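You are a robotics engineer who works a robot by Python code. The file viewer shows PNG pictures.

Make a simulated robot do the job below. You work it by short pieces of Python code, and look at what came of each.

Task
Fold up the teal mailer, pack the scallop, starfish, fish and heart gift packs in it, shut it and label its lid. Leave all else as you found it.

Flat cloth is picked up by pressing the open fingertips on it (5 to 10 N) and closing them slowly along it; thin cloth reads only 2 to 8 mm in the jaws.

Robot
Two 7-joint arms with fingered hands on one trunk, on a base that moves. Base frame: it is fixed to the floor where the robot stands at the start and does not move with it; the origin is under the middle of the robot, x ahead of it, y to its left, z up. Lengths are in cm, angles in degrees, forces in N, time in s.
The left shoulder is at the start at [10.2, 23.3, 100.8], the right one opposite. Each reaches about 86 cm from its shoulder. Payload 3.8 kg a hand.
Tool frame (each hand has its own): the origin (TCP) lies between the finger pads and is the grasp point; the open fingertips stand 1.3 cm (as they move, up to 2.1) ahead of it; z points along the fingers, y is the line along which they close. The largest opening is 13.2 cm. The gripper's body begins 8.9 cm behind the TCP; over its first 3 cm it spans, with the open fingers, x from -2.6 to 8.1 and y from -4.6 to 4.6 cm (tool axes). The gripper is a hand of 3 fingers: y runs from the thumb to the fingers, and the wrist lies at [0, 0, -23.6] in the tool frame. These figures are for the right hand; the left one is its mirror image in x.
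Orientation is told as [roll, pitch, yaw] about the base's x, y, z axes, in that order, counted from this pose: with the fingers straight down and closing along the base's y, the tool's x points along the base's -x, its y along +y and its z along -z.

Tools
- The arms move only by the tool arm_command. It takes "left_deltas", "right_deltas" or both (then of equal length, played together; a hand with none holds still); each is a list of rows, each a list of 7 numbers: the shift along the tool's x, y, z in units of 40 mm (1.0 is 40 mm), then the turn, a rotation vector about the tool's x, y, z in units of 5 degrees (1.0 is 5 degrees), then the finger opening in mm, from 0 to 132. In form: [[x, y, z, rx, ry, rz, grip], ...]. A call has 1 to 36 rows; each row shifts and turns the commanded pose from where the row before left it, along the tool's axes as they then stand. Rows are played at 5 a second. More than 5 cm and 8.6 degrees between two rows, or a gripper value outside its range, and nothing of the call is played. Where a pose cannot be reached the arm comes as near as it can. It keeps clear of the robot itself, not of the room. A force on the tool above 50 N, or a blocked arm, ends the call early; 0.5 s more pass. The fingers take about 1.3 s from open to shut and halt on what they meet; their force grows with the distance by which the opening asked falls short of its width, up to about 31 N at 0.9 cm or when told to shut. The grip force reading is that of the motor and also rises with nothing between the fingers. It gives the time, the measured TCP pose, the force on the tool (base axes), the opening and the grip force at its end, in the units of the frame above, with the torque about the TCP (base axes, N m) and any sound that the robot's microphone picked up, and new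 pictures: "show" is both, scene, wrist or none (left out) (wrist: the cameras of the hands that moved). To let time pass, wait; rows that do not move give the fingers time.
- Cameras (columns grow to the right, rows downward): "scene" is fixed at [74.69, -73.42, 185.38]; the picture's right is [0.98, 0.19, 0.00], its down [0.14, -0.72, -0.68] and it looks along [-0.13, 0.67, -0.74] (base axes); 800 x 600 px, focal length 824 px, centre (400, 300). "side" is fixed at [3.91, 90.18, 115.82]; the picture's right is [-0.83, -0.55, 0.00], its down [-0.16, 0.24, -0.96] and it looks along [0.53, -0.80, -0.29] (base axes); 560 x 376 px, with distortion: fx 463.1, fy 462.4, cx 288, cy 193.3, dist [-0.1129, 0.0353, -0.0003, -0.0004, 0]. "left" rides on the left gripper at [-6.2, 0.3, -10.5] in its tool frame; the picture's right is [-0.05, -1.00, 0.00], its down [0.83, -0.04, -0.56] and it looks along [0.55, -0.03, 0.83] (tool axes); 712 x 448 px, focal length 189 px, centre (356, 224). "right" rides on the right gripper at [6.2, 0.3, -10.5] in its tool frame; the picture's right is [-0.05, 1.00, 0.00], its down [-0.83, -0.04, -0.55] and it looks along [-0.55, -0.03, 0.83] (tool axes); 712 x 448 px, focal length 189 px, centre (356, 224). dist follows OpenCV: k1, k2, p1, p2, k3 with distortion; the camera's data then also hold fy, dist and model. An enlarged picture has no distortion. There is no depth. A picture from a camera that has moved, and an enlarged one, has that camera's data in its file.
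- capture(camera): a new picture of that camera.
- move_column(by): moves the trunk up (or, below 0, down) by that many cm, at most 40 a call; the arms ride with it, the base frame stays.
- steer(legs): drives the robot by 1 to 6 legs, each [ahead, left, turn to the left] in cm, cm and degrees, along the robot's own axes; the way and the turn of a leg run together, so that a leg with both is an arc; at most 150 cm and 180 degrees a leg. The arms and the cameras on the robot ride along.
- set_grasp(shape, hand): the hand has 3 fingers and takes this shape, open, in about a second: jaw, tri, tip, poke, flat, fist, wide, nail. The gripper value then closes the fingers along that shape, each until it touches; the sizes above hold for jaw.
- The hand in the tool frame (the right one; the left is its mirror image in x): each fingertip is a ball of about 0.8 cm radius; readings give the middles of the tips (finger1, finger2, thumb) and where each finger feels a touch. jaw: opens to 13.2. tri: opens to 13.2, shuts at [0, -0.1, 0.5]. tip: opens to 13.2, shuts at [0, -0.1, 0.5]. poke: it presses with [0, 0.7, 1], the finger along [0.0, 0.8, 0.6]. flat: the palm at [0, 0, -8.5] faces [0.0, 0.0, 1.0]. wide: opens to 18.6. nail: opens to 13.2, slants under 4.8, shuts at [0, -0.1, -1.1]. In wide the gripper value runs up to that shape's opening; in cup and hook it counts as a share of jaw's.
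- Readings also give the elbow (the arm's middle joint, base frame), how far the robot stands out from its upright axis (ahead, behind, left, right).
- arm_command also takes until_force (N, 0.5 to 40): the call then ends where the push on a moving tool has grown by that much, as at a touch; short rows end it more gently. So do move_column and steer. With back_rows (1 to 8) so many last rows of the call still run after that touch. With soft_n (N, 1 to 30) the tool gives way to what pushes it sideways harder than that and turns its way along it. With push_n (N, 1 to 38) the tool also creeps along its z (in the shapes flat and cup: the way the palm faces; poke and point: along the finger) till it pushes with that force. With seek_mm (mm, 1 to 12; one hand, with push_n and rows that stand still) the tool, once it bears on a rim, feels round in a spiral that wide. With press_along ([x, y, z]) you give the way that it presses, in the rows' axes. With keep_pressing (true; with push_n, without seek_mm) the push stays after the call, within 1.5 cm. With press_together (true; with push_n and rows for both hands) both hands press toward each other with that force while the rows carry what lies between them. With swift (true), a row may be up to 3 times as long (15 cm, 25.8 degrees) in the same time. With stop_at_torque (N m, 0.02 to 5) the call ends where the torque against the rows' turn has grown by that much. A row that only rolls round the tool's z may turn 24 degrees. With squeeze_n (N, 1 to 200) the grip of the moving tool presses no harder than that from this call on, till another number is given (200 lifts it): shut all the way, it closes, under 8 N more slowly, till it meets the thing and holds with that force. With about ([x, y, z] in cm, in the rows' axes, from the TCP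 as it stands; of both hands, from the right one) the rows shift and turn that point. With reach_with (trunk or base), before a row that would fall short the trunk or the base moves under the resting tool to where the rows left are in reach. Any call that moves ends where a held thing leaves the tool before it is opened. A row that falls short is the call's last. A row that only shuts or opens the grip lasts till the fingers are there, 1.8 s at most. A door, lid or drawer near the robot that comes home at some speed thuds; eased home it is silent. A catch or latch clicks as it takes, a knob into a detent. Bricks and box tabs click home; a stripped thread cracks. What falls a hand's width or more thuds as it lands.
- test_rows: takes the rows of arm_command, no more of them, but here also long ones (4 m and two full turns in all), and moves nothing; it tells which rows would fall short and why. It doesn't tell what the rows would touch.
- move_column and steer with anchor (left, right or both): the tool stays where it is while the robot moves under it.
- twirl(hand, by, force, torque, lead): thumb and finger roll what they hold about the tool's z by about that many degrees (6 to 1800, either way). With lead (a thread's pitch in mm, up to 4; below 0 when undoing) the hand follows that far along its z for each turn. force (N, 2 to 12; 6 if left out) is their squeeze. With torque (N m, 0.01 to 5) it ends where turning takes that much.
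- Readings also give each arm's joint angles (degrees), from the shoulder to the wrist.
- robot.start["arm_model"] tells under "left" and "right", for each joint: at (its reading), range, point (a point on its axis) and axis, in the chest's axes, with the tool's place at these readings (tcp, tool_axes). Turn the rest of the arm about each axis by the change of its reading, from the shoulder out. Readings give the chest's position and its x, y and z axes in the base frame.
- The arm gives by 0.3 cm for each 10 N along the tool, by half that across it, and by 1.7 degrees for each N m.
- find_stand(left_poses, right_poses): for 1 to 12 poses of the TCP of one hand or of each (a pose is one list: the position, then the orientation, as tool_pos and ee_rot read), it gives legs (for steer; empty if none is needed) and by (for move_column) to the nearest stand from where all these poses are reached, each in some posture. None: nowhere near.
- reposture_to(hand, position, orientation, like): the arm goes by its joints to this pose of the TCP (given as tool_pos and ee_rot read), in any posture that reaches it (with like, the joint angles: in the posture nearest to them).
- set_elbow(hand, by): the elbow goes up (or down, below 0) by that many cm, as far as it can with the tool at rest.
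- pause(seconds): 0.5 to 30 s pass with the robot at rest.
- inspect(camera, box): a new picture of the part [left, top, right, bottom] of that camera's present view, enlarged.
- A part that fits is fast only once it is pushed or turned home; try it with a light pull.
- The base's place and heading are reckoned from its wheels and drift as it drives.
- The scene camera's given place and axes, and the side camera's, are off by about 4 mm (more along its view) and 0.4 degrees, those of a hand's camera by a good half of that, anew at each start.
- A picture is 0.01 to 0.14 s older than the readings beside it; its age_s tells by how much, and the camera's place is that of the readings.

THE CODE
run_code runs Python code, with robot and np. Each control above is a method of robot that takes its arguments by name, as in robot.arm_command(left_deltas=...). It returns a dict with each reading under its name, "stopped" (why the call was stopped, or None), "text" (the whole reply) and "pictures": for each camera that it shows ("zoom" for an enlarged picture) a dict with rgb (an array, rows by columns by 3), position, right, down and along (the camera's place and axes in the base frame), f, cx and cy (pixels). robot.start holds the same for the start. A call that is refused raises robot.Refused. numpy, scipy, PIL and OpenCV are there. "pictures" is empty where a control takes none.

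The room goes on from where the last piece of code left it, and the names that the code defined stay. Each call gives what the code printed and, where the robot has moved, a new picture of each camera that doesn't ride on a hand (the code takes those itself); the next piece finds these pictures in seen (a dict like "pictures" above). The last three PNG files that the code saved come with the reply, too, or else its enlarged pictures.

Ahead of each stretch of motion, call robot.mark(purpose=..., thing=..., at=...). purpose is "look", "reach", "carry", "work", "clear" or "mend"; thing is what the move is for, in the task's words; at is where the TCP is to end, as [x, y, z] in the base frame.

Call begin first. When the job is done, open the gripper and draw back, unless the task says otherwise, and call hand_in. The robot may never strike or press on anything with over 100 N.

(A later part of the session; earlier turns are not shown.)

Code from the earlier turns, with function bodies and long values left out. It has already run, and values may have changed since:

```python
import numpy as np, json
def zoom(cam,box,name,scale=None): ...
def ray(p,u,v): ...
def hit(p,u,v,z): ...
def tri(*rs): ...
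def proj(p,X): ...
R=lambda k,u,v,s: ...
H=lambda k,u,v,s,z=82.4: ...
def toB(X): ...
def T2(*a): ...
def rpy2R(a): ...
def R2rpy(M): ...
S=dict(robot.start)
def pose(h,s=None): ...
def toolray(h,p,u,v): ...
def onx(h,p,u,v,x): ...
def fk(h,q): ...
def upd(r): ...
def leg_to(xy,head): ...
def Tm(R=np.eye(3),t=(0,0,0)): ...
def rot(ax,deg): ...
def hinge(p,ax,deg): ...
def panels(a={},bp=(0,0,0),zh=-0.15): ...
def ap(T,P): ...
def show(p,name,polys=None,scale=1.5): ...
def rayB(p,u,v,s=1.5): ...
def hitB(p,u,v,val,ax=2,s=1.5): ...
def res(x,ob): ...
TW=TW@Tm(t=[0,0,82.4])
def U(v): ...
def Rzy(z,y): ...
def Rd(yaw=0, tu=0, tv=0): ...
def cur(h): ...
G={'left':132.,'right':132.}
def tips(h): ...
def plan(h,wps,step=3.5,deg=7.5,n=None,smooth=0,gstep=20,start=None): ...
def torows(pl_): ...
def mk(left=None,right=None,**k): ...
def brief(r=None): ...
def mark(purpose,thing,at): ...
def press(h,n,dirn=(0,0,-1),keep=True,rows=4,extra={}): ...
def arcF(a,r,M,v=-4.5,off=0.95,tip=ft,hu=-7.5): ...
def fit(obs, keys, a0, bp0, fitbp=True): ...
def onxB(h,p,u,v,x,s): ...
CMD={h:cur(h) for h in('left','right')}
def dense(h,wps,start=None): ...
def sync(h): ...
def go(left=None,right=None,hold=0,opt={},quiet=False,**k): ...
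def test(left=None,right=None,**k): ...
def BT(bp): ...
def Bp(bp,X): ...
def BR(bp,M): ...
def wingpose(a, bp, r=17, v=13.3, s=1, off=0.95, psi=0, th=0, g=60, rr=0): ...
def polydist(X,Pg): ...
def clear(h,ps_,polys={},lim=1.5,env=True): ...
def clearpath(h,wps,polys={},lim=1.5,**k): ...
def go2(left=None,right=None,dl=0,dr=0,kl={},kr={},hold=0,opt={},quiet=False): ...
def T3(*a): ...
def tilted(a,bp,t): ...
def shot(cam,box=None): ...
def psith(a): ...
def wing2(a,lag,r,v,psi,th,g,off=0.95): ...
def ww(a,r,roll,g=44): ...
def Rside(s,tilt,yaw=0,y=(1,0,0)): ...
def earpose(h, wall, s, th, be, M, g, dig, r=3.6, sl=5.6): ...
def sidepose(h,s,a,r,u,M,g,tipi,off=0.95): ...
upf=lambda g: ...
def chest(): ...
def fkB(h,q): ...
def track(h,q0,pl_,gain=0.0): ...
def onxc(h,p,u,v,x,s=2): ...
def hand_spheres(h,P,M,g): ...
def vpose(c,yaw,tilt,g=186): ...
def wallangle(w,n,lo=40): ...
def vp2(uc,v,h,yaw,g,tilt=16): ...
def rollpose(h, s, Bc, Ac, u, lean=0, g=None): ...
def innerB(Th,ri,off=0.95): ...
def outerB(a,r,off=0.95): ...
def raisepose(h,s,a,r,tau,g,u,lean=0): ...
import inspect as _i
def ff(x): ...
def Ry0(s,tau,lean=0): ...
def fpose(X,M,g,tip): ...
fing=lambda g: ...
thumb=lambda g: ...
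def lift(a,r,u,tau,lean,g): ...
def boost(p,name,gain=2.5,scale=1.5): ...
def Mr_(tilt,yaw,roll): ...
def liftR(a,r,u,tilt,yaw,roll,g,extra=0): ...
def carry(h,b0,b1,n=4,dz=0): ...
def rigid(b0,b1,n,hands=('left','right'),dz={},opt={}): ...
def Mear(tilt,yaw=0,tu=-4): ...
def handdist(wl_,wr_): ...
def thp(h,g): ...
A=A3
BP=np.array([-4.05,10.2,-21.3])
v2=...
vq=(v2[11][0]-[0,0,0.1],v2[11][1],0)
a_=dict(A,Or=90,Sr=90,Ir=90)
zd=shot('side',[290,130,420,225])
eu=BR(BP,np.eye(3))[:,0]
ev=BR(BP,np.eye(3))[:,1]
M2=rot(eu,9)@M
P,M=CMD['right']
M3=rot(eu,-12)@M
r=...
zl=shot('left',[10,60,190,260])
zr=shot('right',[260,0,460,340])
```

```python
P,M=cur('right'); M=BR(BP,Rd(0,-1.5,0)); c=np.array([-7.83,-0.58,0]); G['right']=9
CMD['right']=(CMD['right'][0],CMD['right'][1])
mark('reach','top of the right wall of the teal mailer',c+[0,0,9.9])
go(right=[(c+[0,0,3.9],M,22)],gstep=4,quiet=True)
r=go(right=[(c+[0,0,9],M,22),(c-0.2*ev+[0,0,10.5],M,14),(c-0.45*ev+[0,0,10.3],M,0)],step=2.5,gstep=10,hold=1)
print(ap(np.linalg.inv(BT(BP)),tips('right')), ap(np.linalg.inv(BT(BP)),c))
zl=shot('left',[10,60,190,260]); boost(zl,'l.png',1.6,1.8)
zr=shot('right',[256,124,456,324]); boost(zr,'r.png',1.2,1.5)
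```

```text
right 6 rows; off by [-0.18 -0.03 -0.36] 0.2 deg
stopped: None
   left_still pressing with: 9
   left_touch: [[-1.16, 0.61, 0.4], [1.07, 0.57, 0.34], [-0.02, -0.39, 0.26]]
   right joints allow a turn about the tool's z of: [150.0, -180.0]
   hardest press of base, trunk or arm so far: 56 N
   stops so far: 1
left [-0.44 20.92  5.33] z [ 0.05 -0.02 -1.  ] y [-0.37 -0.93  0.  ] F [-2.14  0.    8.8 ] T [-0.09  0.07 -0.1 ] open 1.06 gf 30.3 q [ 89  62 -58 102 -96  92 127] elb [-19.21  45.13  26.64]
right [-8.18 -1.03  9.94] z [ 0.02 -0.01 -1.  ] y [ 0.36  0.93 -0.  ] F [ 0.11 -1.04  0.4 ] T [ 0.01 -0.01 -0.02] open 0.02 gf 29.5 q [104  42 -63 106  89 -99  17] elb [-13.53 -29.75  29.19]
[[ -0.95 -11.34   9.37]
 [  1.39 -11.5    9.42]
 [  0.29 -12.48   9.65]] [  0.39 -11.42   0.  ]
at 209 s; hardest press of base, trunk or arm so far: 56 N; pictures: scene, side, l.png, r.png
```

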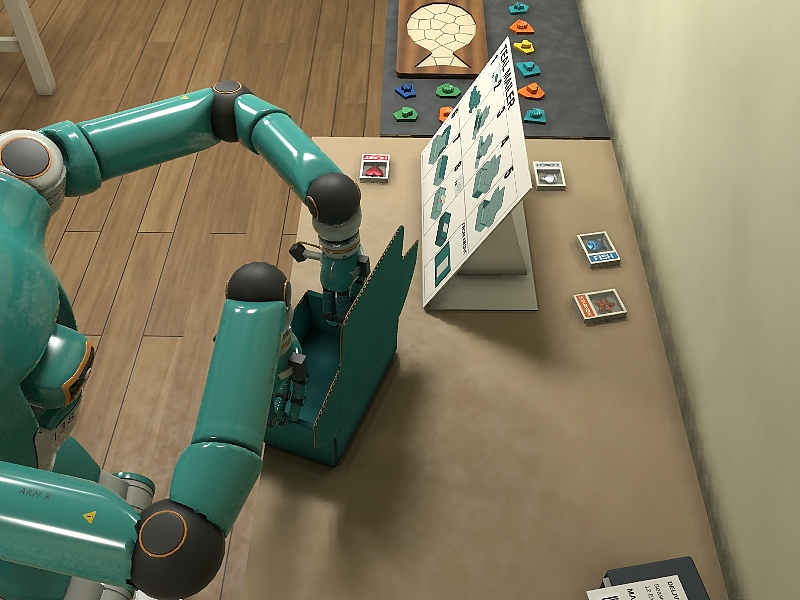

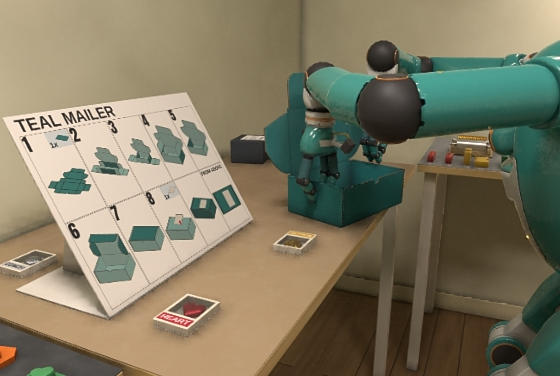

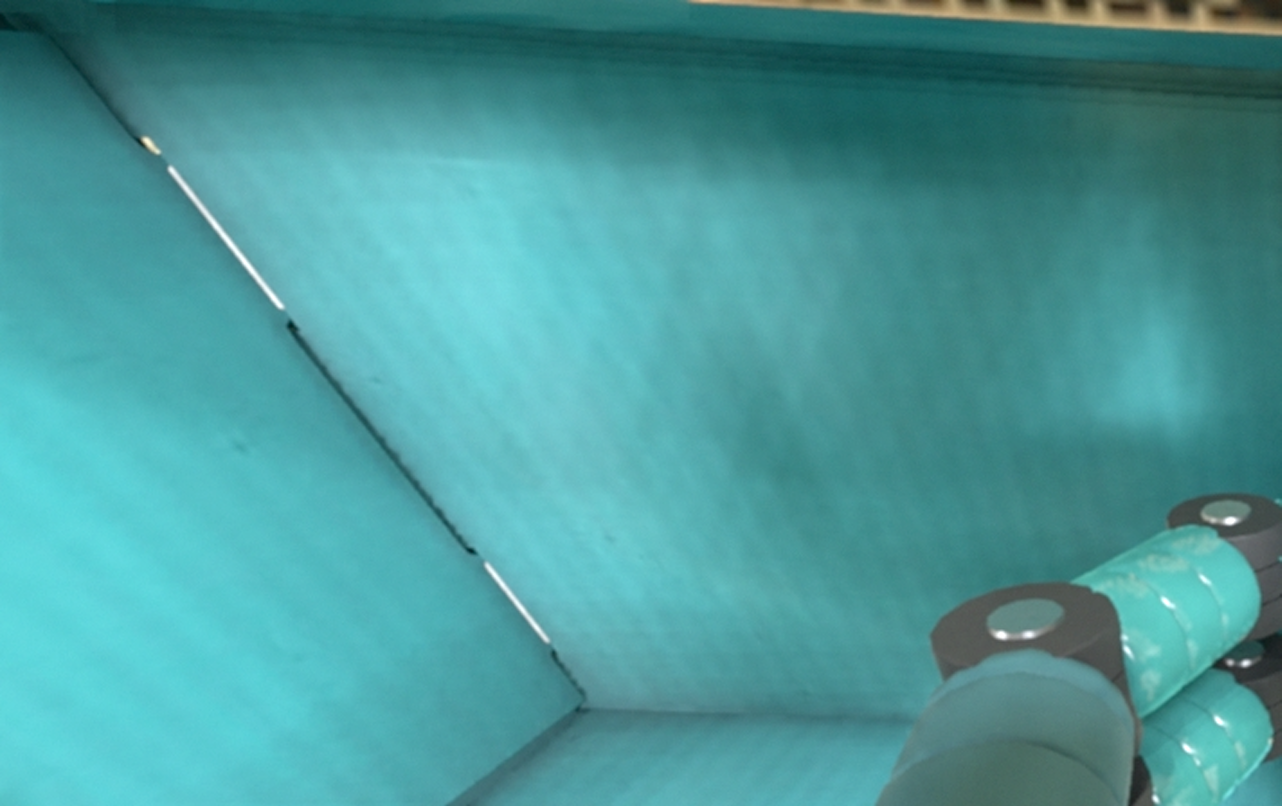

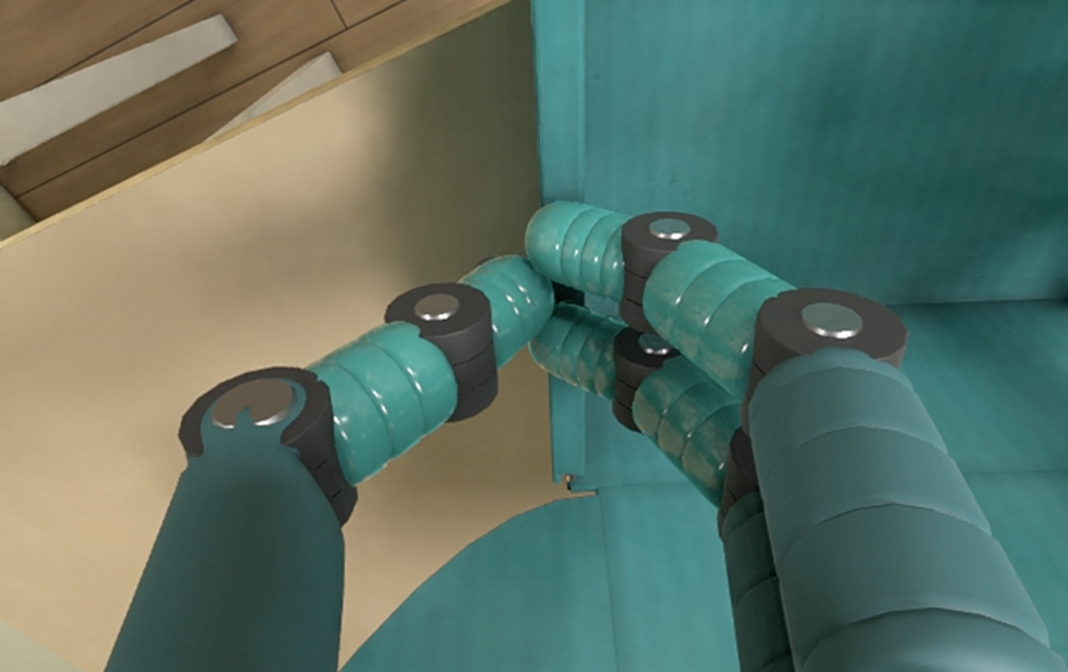

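```python
mark('work','top of the right wall of the teal mailer',c+[0,0,8.8])
r=press('right',22,keep=False,rows=7); sync('right')
zl=shot('left',[10,60,190,260]); boost(zl,'l.png',1.6,1.8)
zr=shot('right'); show(zr,'r.png',None,1.8)
```

```text
stopped: None
   left_mean force: [0.58, 0.46, 8.79]
   left_still pressing with: 9
   left_touch: [[-1.18, 0.6, 0.38], [1.09, 0.49, 0.37], [0.02, -0.38, 0.2]]
   right_mean force: [-0.2, -2.98, 13.9]
   right_touch: [-, -, [0.11, 0.23, 0.4]]
   right joints allow a turn about the tool's z of: [150.0, -190.0]
   hardest press of base, trunk or arm so far: 56 N
   stops so far: 1
left [-0.46 20.9   5.32] z [ 0.05 -0.02 -1.  ] y [-0.37 -0.93  0.  ] F [ 1.41 -0.07  9.2 ] T [-0.04  0.06 -0.06] open 1.06 gf 30.7 q [ 89  62 -58 102 -96  92 127] elb [-19.49  44.89  26.42]
right [-8.11 -1.05  8.99] z [ 0.03 -0.01 -1.  ] y [0.36 0.93 0.  ] F [-3.8  -4.98 21.8 ] T [ 0.07  0.08 -0.01] open 0.02 gf 30.6 q [103  42 -64 106  88 -98  17] elb [-13.37 -30.14  28.59]
at 211 s; hardest press of base, trunk or arm so far: 56 N; pictures: scene, side, l.png, r.png
```

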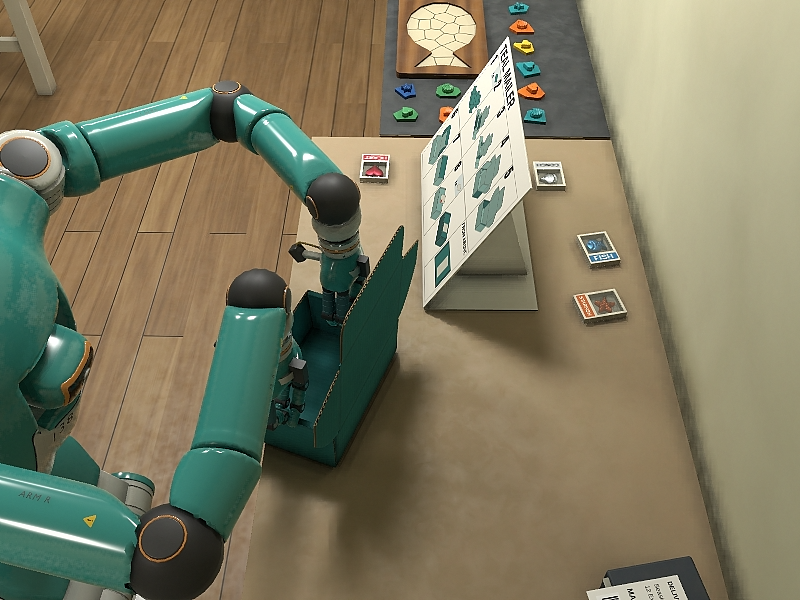

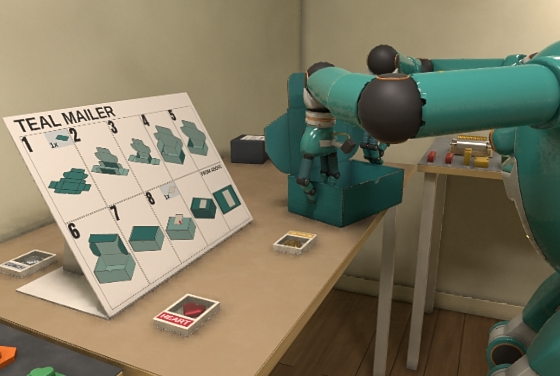

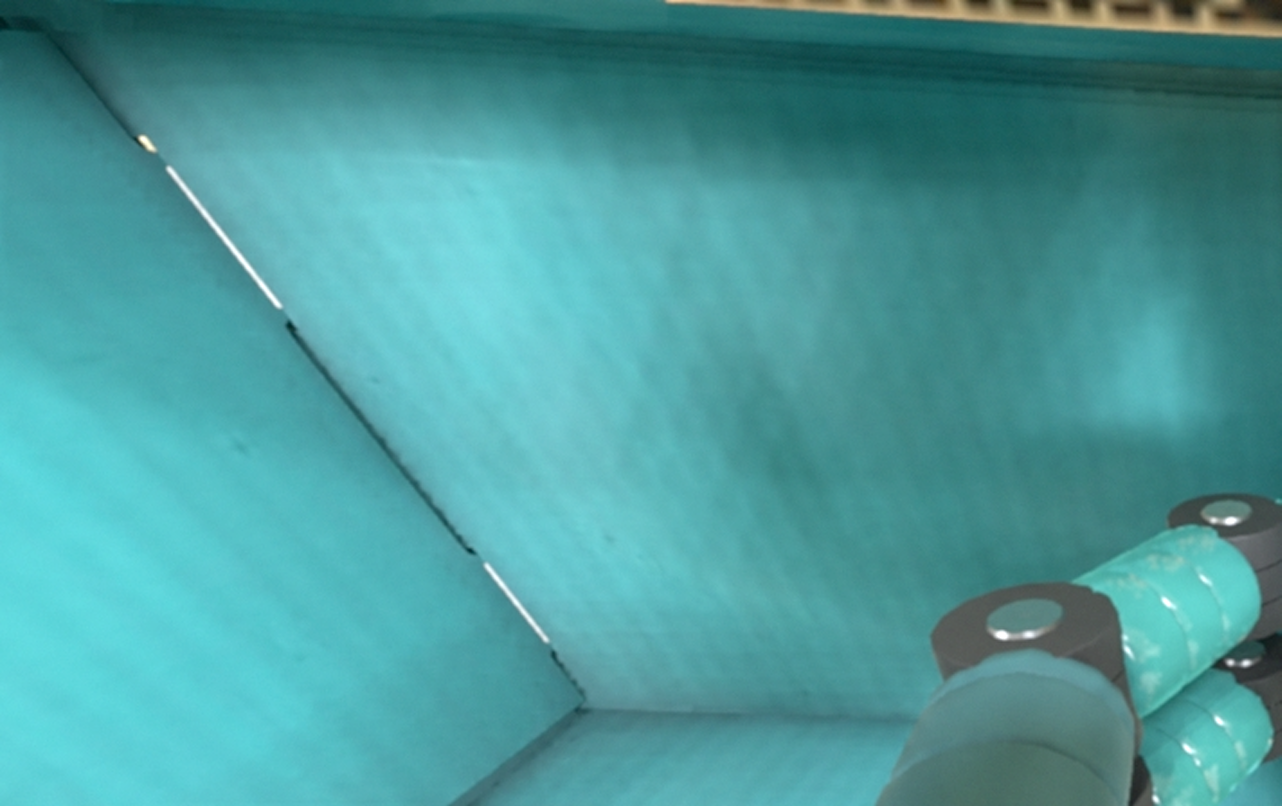

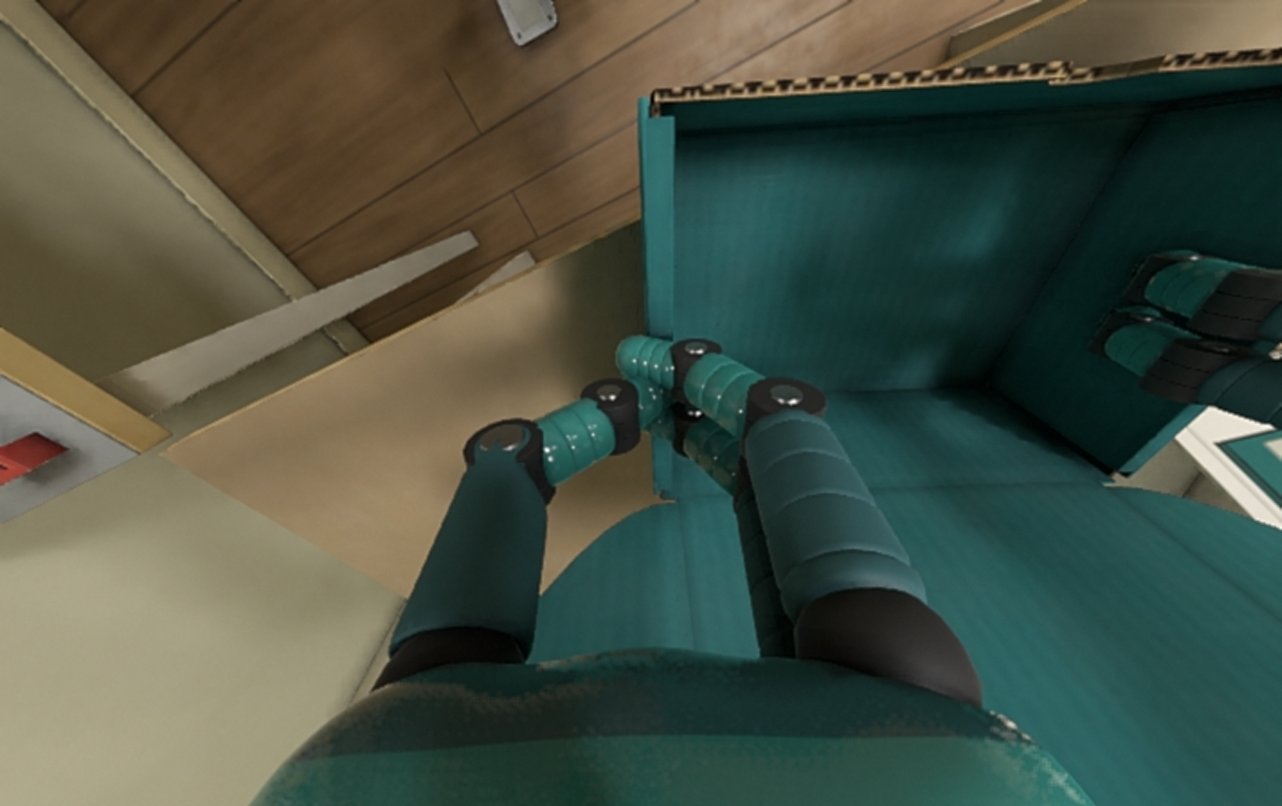

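```python
M=BR(BP,Rd(0,-1.5,0))
mark('mend','top of the right wall of the teal mailer',c+0.65*ev+[0,0,8.8])
go(right=[(c-0.3*ev+[0,0,10.4],M,0),(c+0.65*ev+[0,0,10.4],M,0),(c+0.65*ev+[0,0,9.9],M,0)],step=1.0,quiet=True)
print(ap(np.linalg.inv(BT(BP)),tips('right')))
r=press('right',24,keep=False,rows=7); sync('right')
zl=shot('left',[10,60,190,260]); boost(zl,'l.png',1.6,1.8)
zr=shot('right'); show(zr,'r.png',None,1.8)
```

```text
[[ -0.9  -11.02   9.67]
 [  1.52 -10.91   9.75]
 [  0.33 -10.54   9.88]]
stopped: None
   left_mean force: [0.52, -0.56, 9.21]
   left_still pressing with: 9
   left_touch: [[-1.21, 0.59, 0.38], [1.13, 0.59, 0.39], [0.04, -0.34, 0.16]]
   right_mean force: [2.03, 3.15, 17.16]
   right joints allow a turn about the tool's z of: [150.0, -180.0]
   hardest press of base, trunk or arm so far: 56 N
   stops so far: 1
left [-0.45 20.93  5.32] z [ 0.05 -0.02 -1.  ] y [-0.37 -0.93  0.  ] F [ 1.15 -0.93  8.2 ] T [-0.06  0.04 -0.06] open 1.06 gf 30.7 q [ 89  62 -58 102 -96  92 127] elb [-19.52  45.11  26.83]
right [-7.63  0.29  9.08] z [ 0.02 -0.01 -1.  ] y [ 0.36  0.93 -0.  ] F [ 4.02  4.02 21.1 ] T [-0.1   0.08 -0.01] open 0.02 gf 31.3 q [104  40 -64 103  88 -99  16] elb [-13.18 -28.68  28.85]
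at 214 s; hardest press of base, trunk or arm so far: 56 N; pictures: scene, side, l.png, r.png
```

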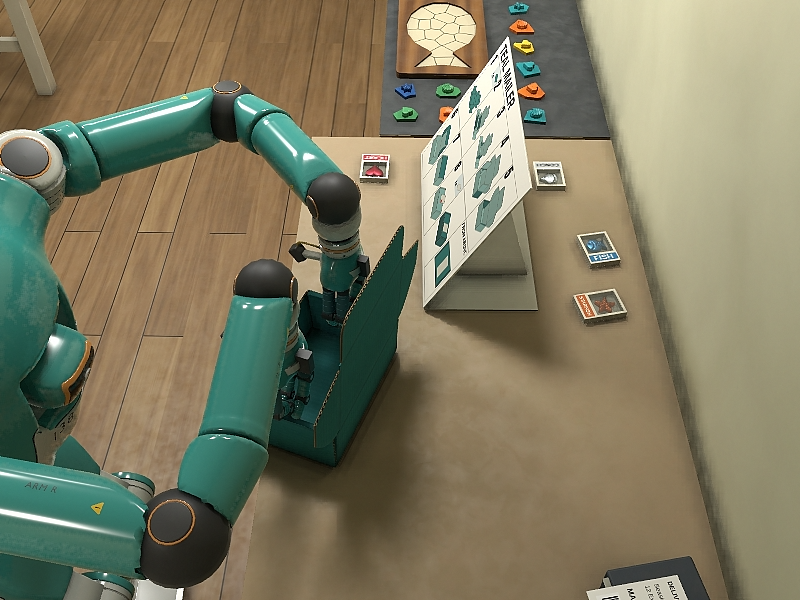

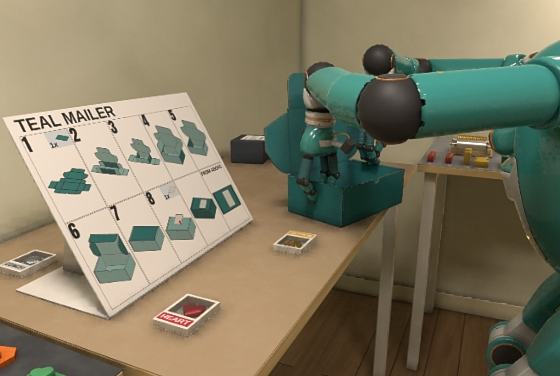

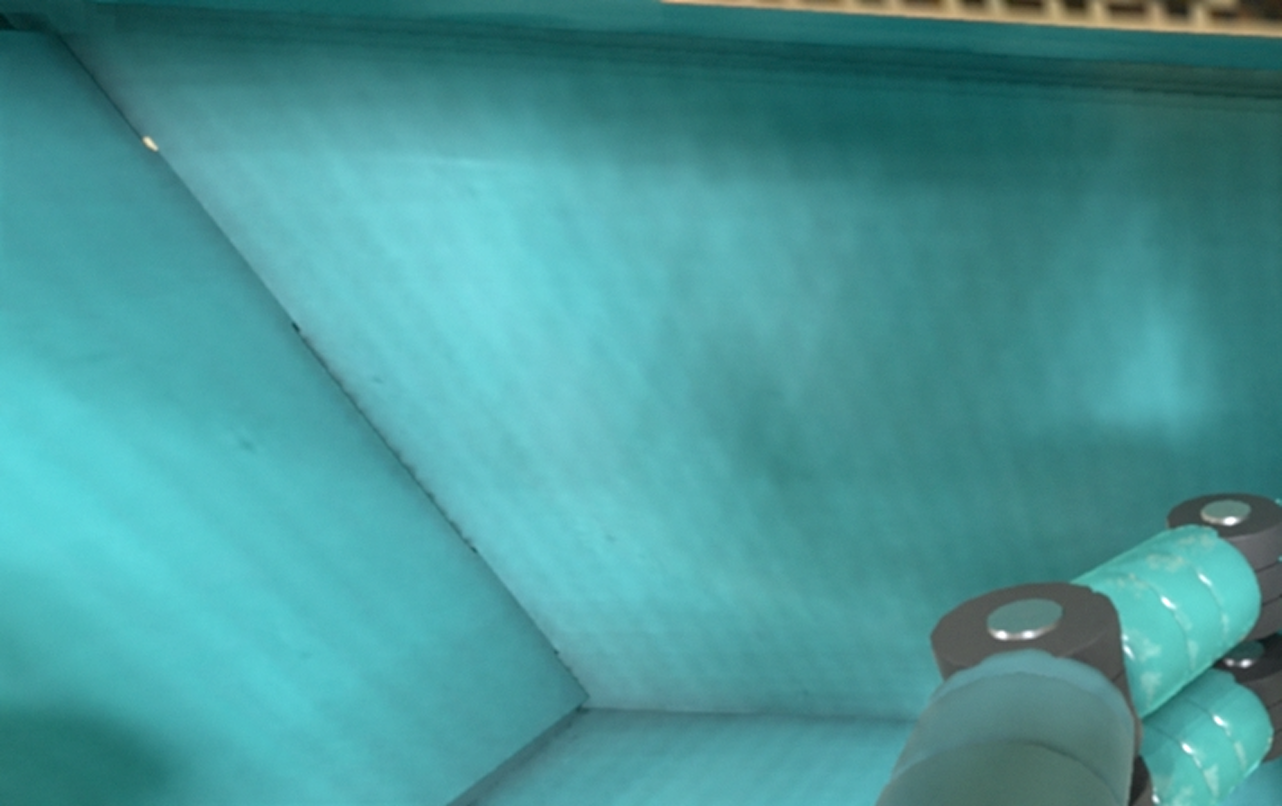

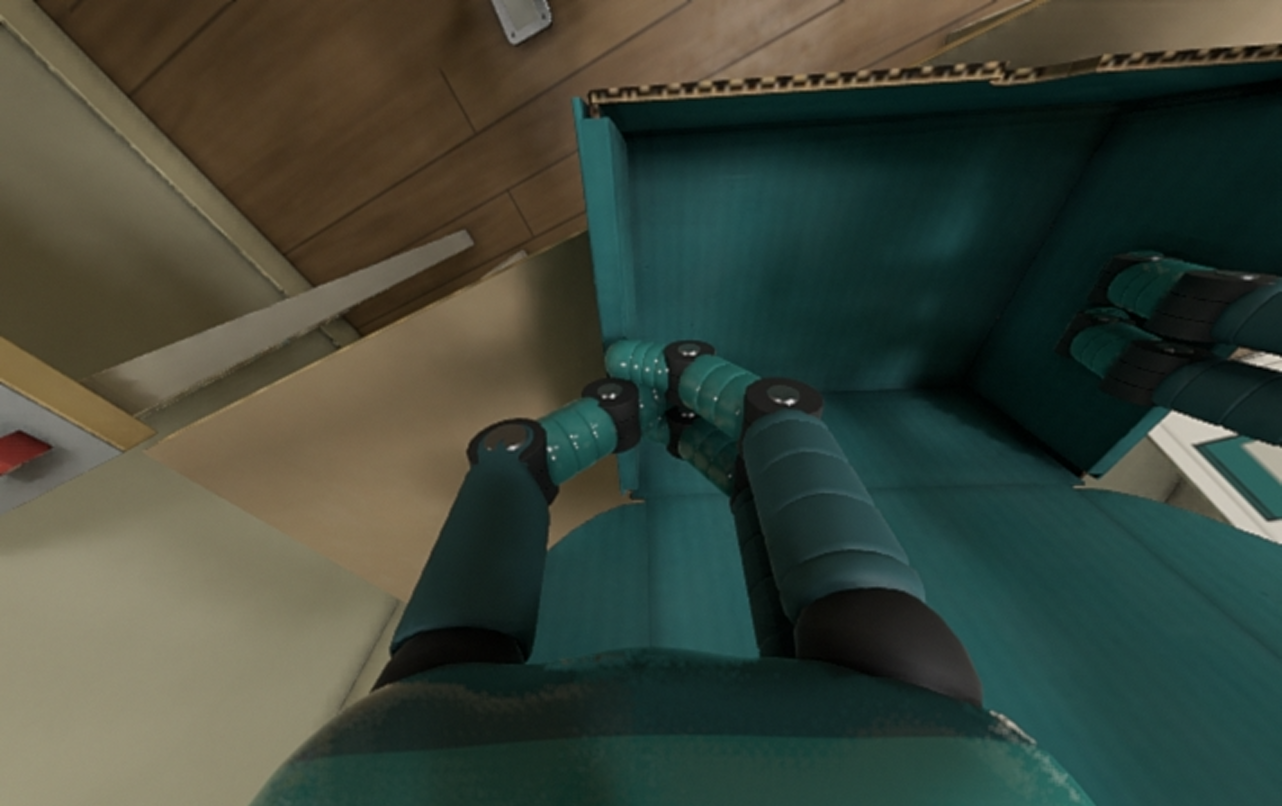

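```python
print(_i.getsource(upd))
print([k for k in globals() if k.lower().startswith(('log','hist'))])
zr=shot('right',[540,90,700,290]); boost(zr,'r.png',2.2,1.8)
zl=shot('left',[10,60,130,190]); boost(zl,'l.png',1.6,1.8)
zd=shot('side',[280,150,410,235]); boost(zd,'d.png',1.4,2)
```

```text
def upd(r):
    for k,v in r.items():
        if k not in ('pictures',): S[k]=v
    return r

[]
at 214 s; hardest press of base, trunk or arm so far: 56 N; pictures: r.png, l.png, d.png
```

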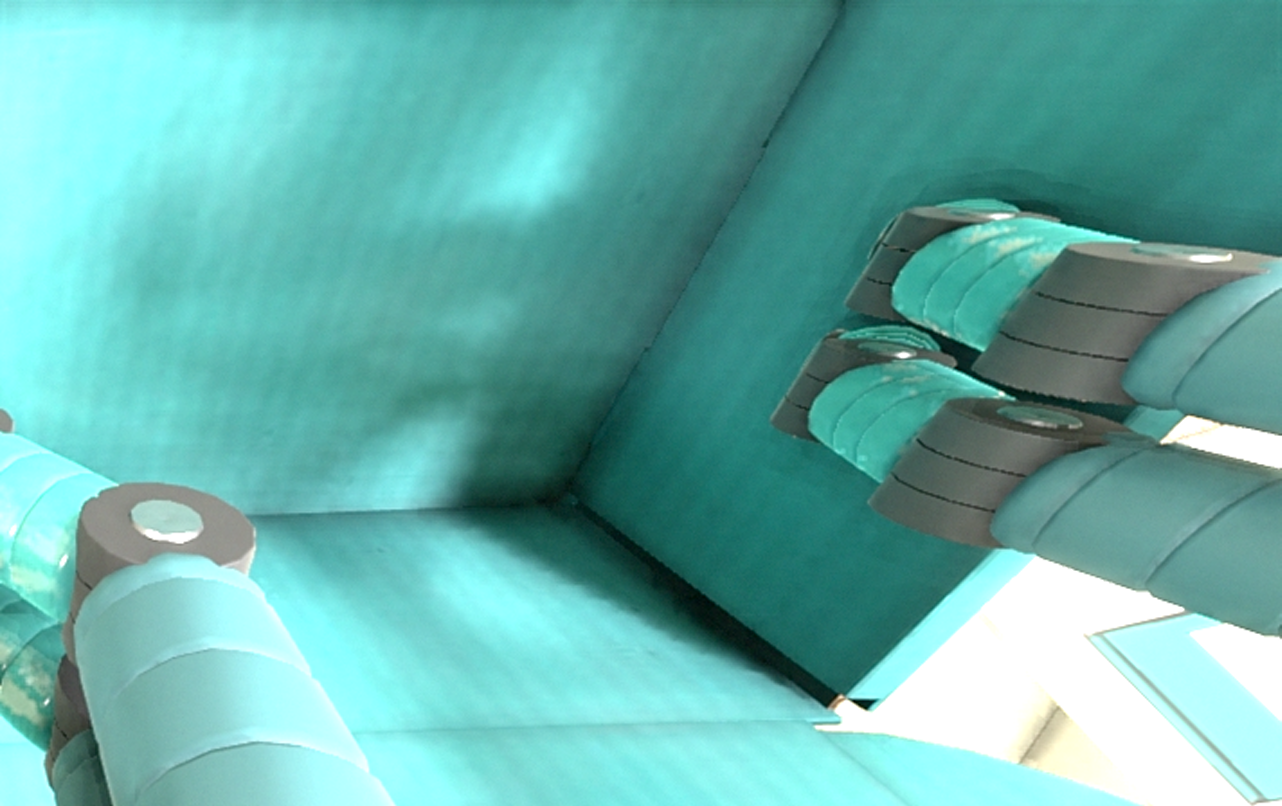

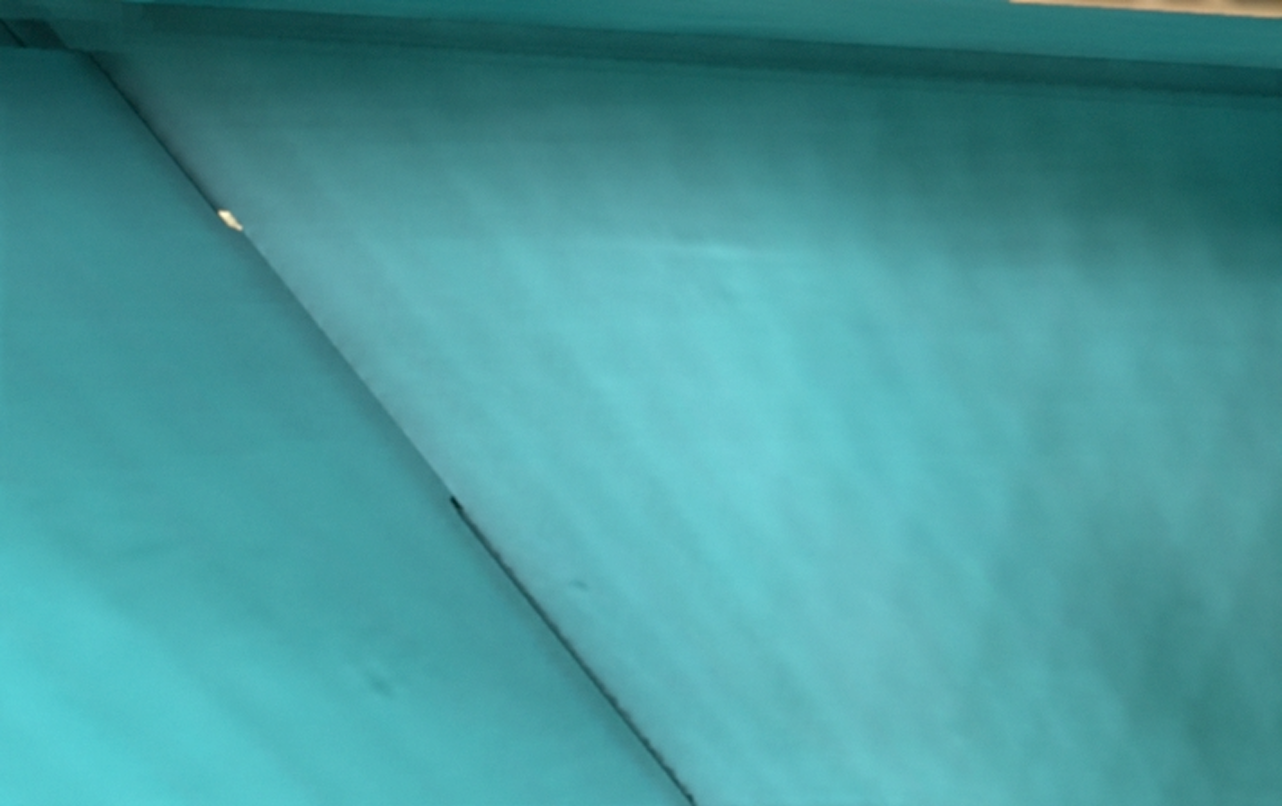

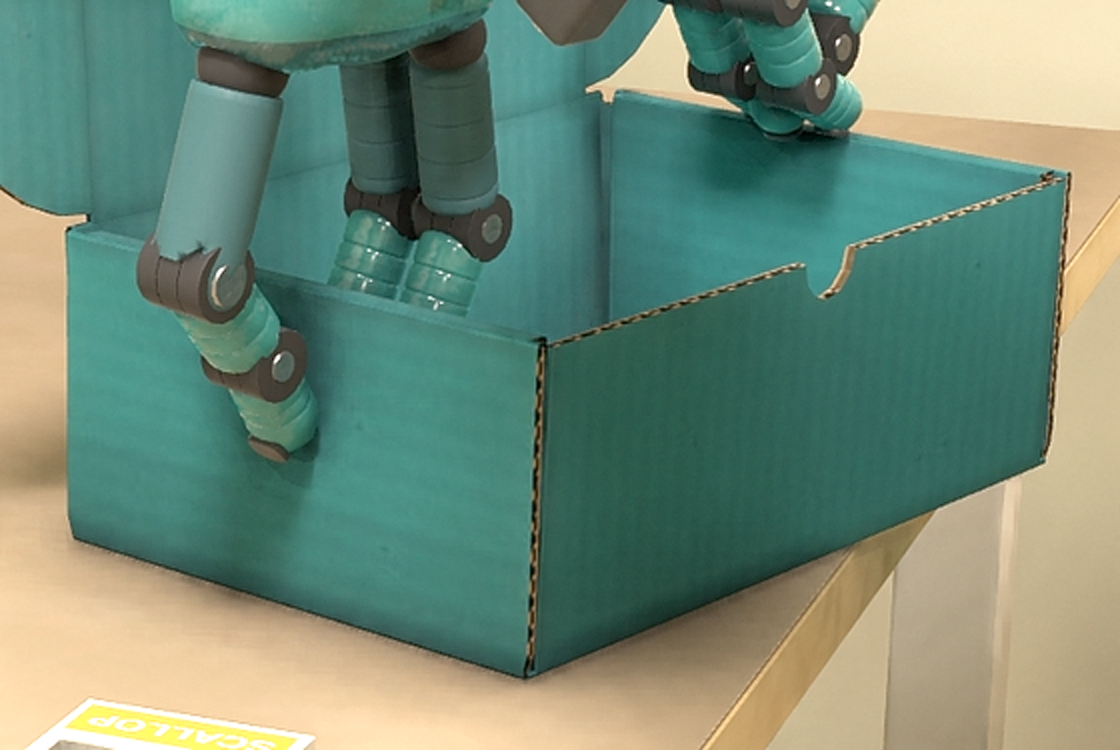

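```python
LOG=[]
def upd(r):
    for k,v in r.items():
        if k not in ('pictures',): S[k]=v
    LOG.append(r['text'])
    for l in r['text'].split('\n'):
        if l.startswith('heard') or 'leant' in l: print('>>',l)
    if r.get('stopped'): print('>> stopped:',r['stopped'])
    return r
mark('work','top of the right wall of the teal mailer',c+0.65*ev+[0,0,8.6])
r=press('right',34,keep=False,rows=6); sync('right')
zl=shot('left',[10,60,130,190]); boost(zl,'l.png',1.6,1.8)
zr=shot('right',[256,124,456,324]); boost(zr,'r.png',1.2,1.5)
```

```text
stopped: None
   left_mean force: [1.35, -0.79, 9.05]
   left_still pressing with: 9
   left_touch: [[-1.17, 0.67, 0.42], [1.11, 0.66, 0.44], [0.03, -0.41, 0.17]]
   right_mean force: [3.1, 6.18, 30.99]
   right_touch: [[1.15, -0.62, 0.08], [-0.72, -0.55, 0.09], -]
   right joints allow a turn about the tool's z of: [150.0, -180.0]
   hardest press of base, trunk or arm so far: 56 N
   stops so far: 1
left [-0.46 20.94  5.32] z [ 0.05 -0.03 -1.  ] y [-0.37 -0.93  0.01] F [ 1.32 -1.07  8.2 ] T [-0.06  0.06 -0.05] open 1.05 gf 31.1 q [ 89  62 -58 102 -96  92 127] elb [-19.52  45.11  26.83]
right [-7.4   0.48  8.99] z [ 0.02 -0.01 -1.  ] y [0.36 0.93 0.  ] F [ 4.93  7.71 29.4 ] T [-0.19  0.23 -0.06] open 0.02 gf 30.4 q [103  39 -64 103  87 -98  16] elb [-13.34 -28.46  28.21]
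at 218 s; hardest press of base, trunk or arm so far: 56 N; pictures: scene, side, l.png, r.png
```

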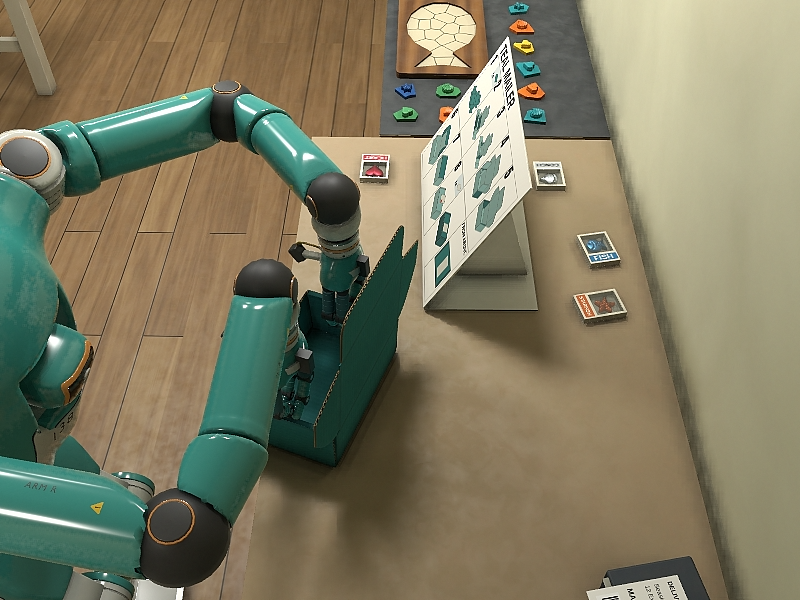

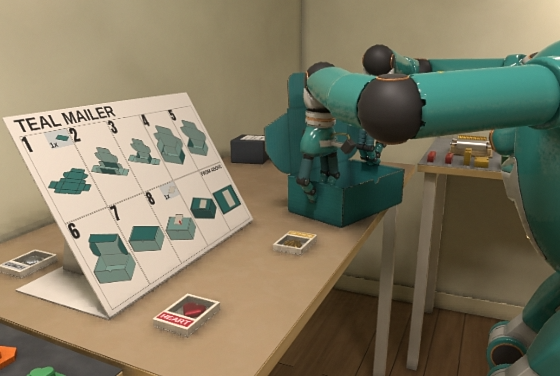

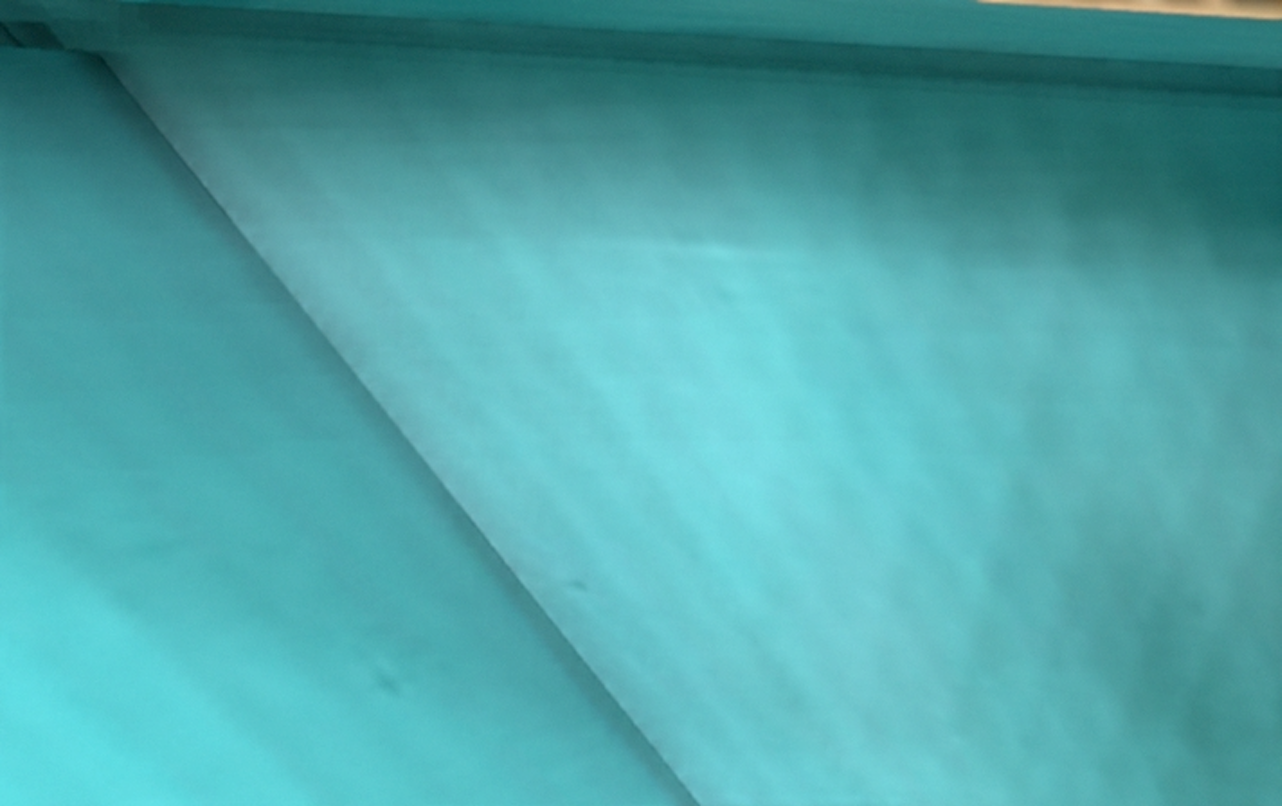

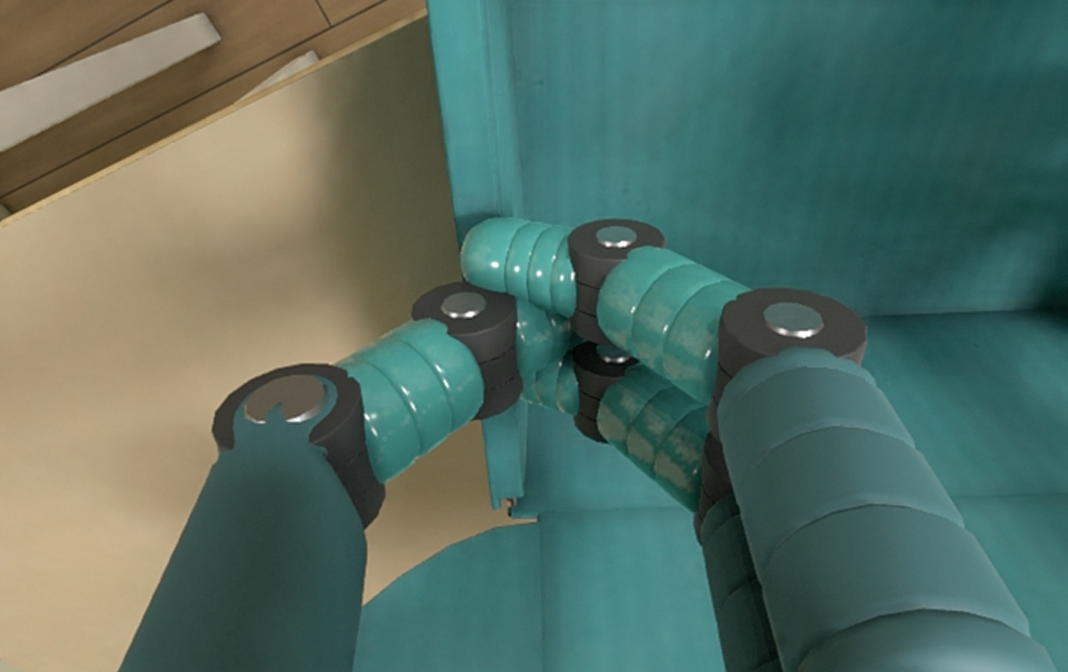

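```python
zd=shot('side',[400,105,520,195]); boost(zd,'d.png',1.1,2)
zr=shot('right',[0,160,180,300]); boost(zr,'r.png',1.1,1.8)
sd=shot('side',[380,0,560,376]); boost(sd,'d2.png',1.2,2)
print(zd['rgb'].shape, ap(np.linalg.inv(TW),zd['position']))
```

```text
(375, 560, 3) [-30.67 108.45  33.42]
at 222 s; hardest press of base, trunk or arm so far: 56 N; pictures: d.png, r.png, d2.png
```

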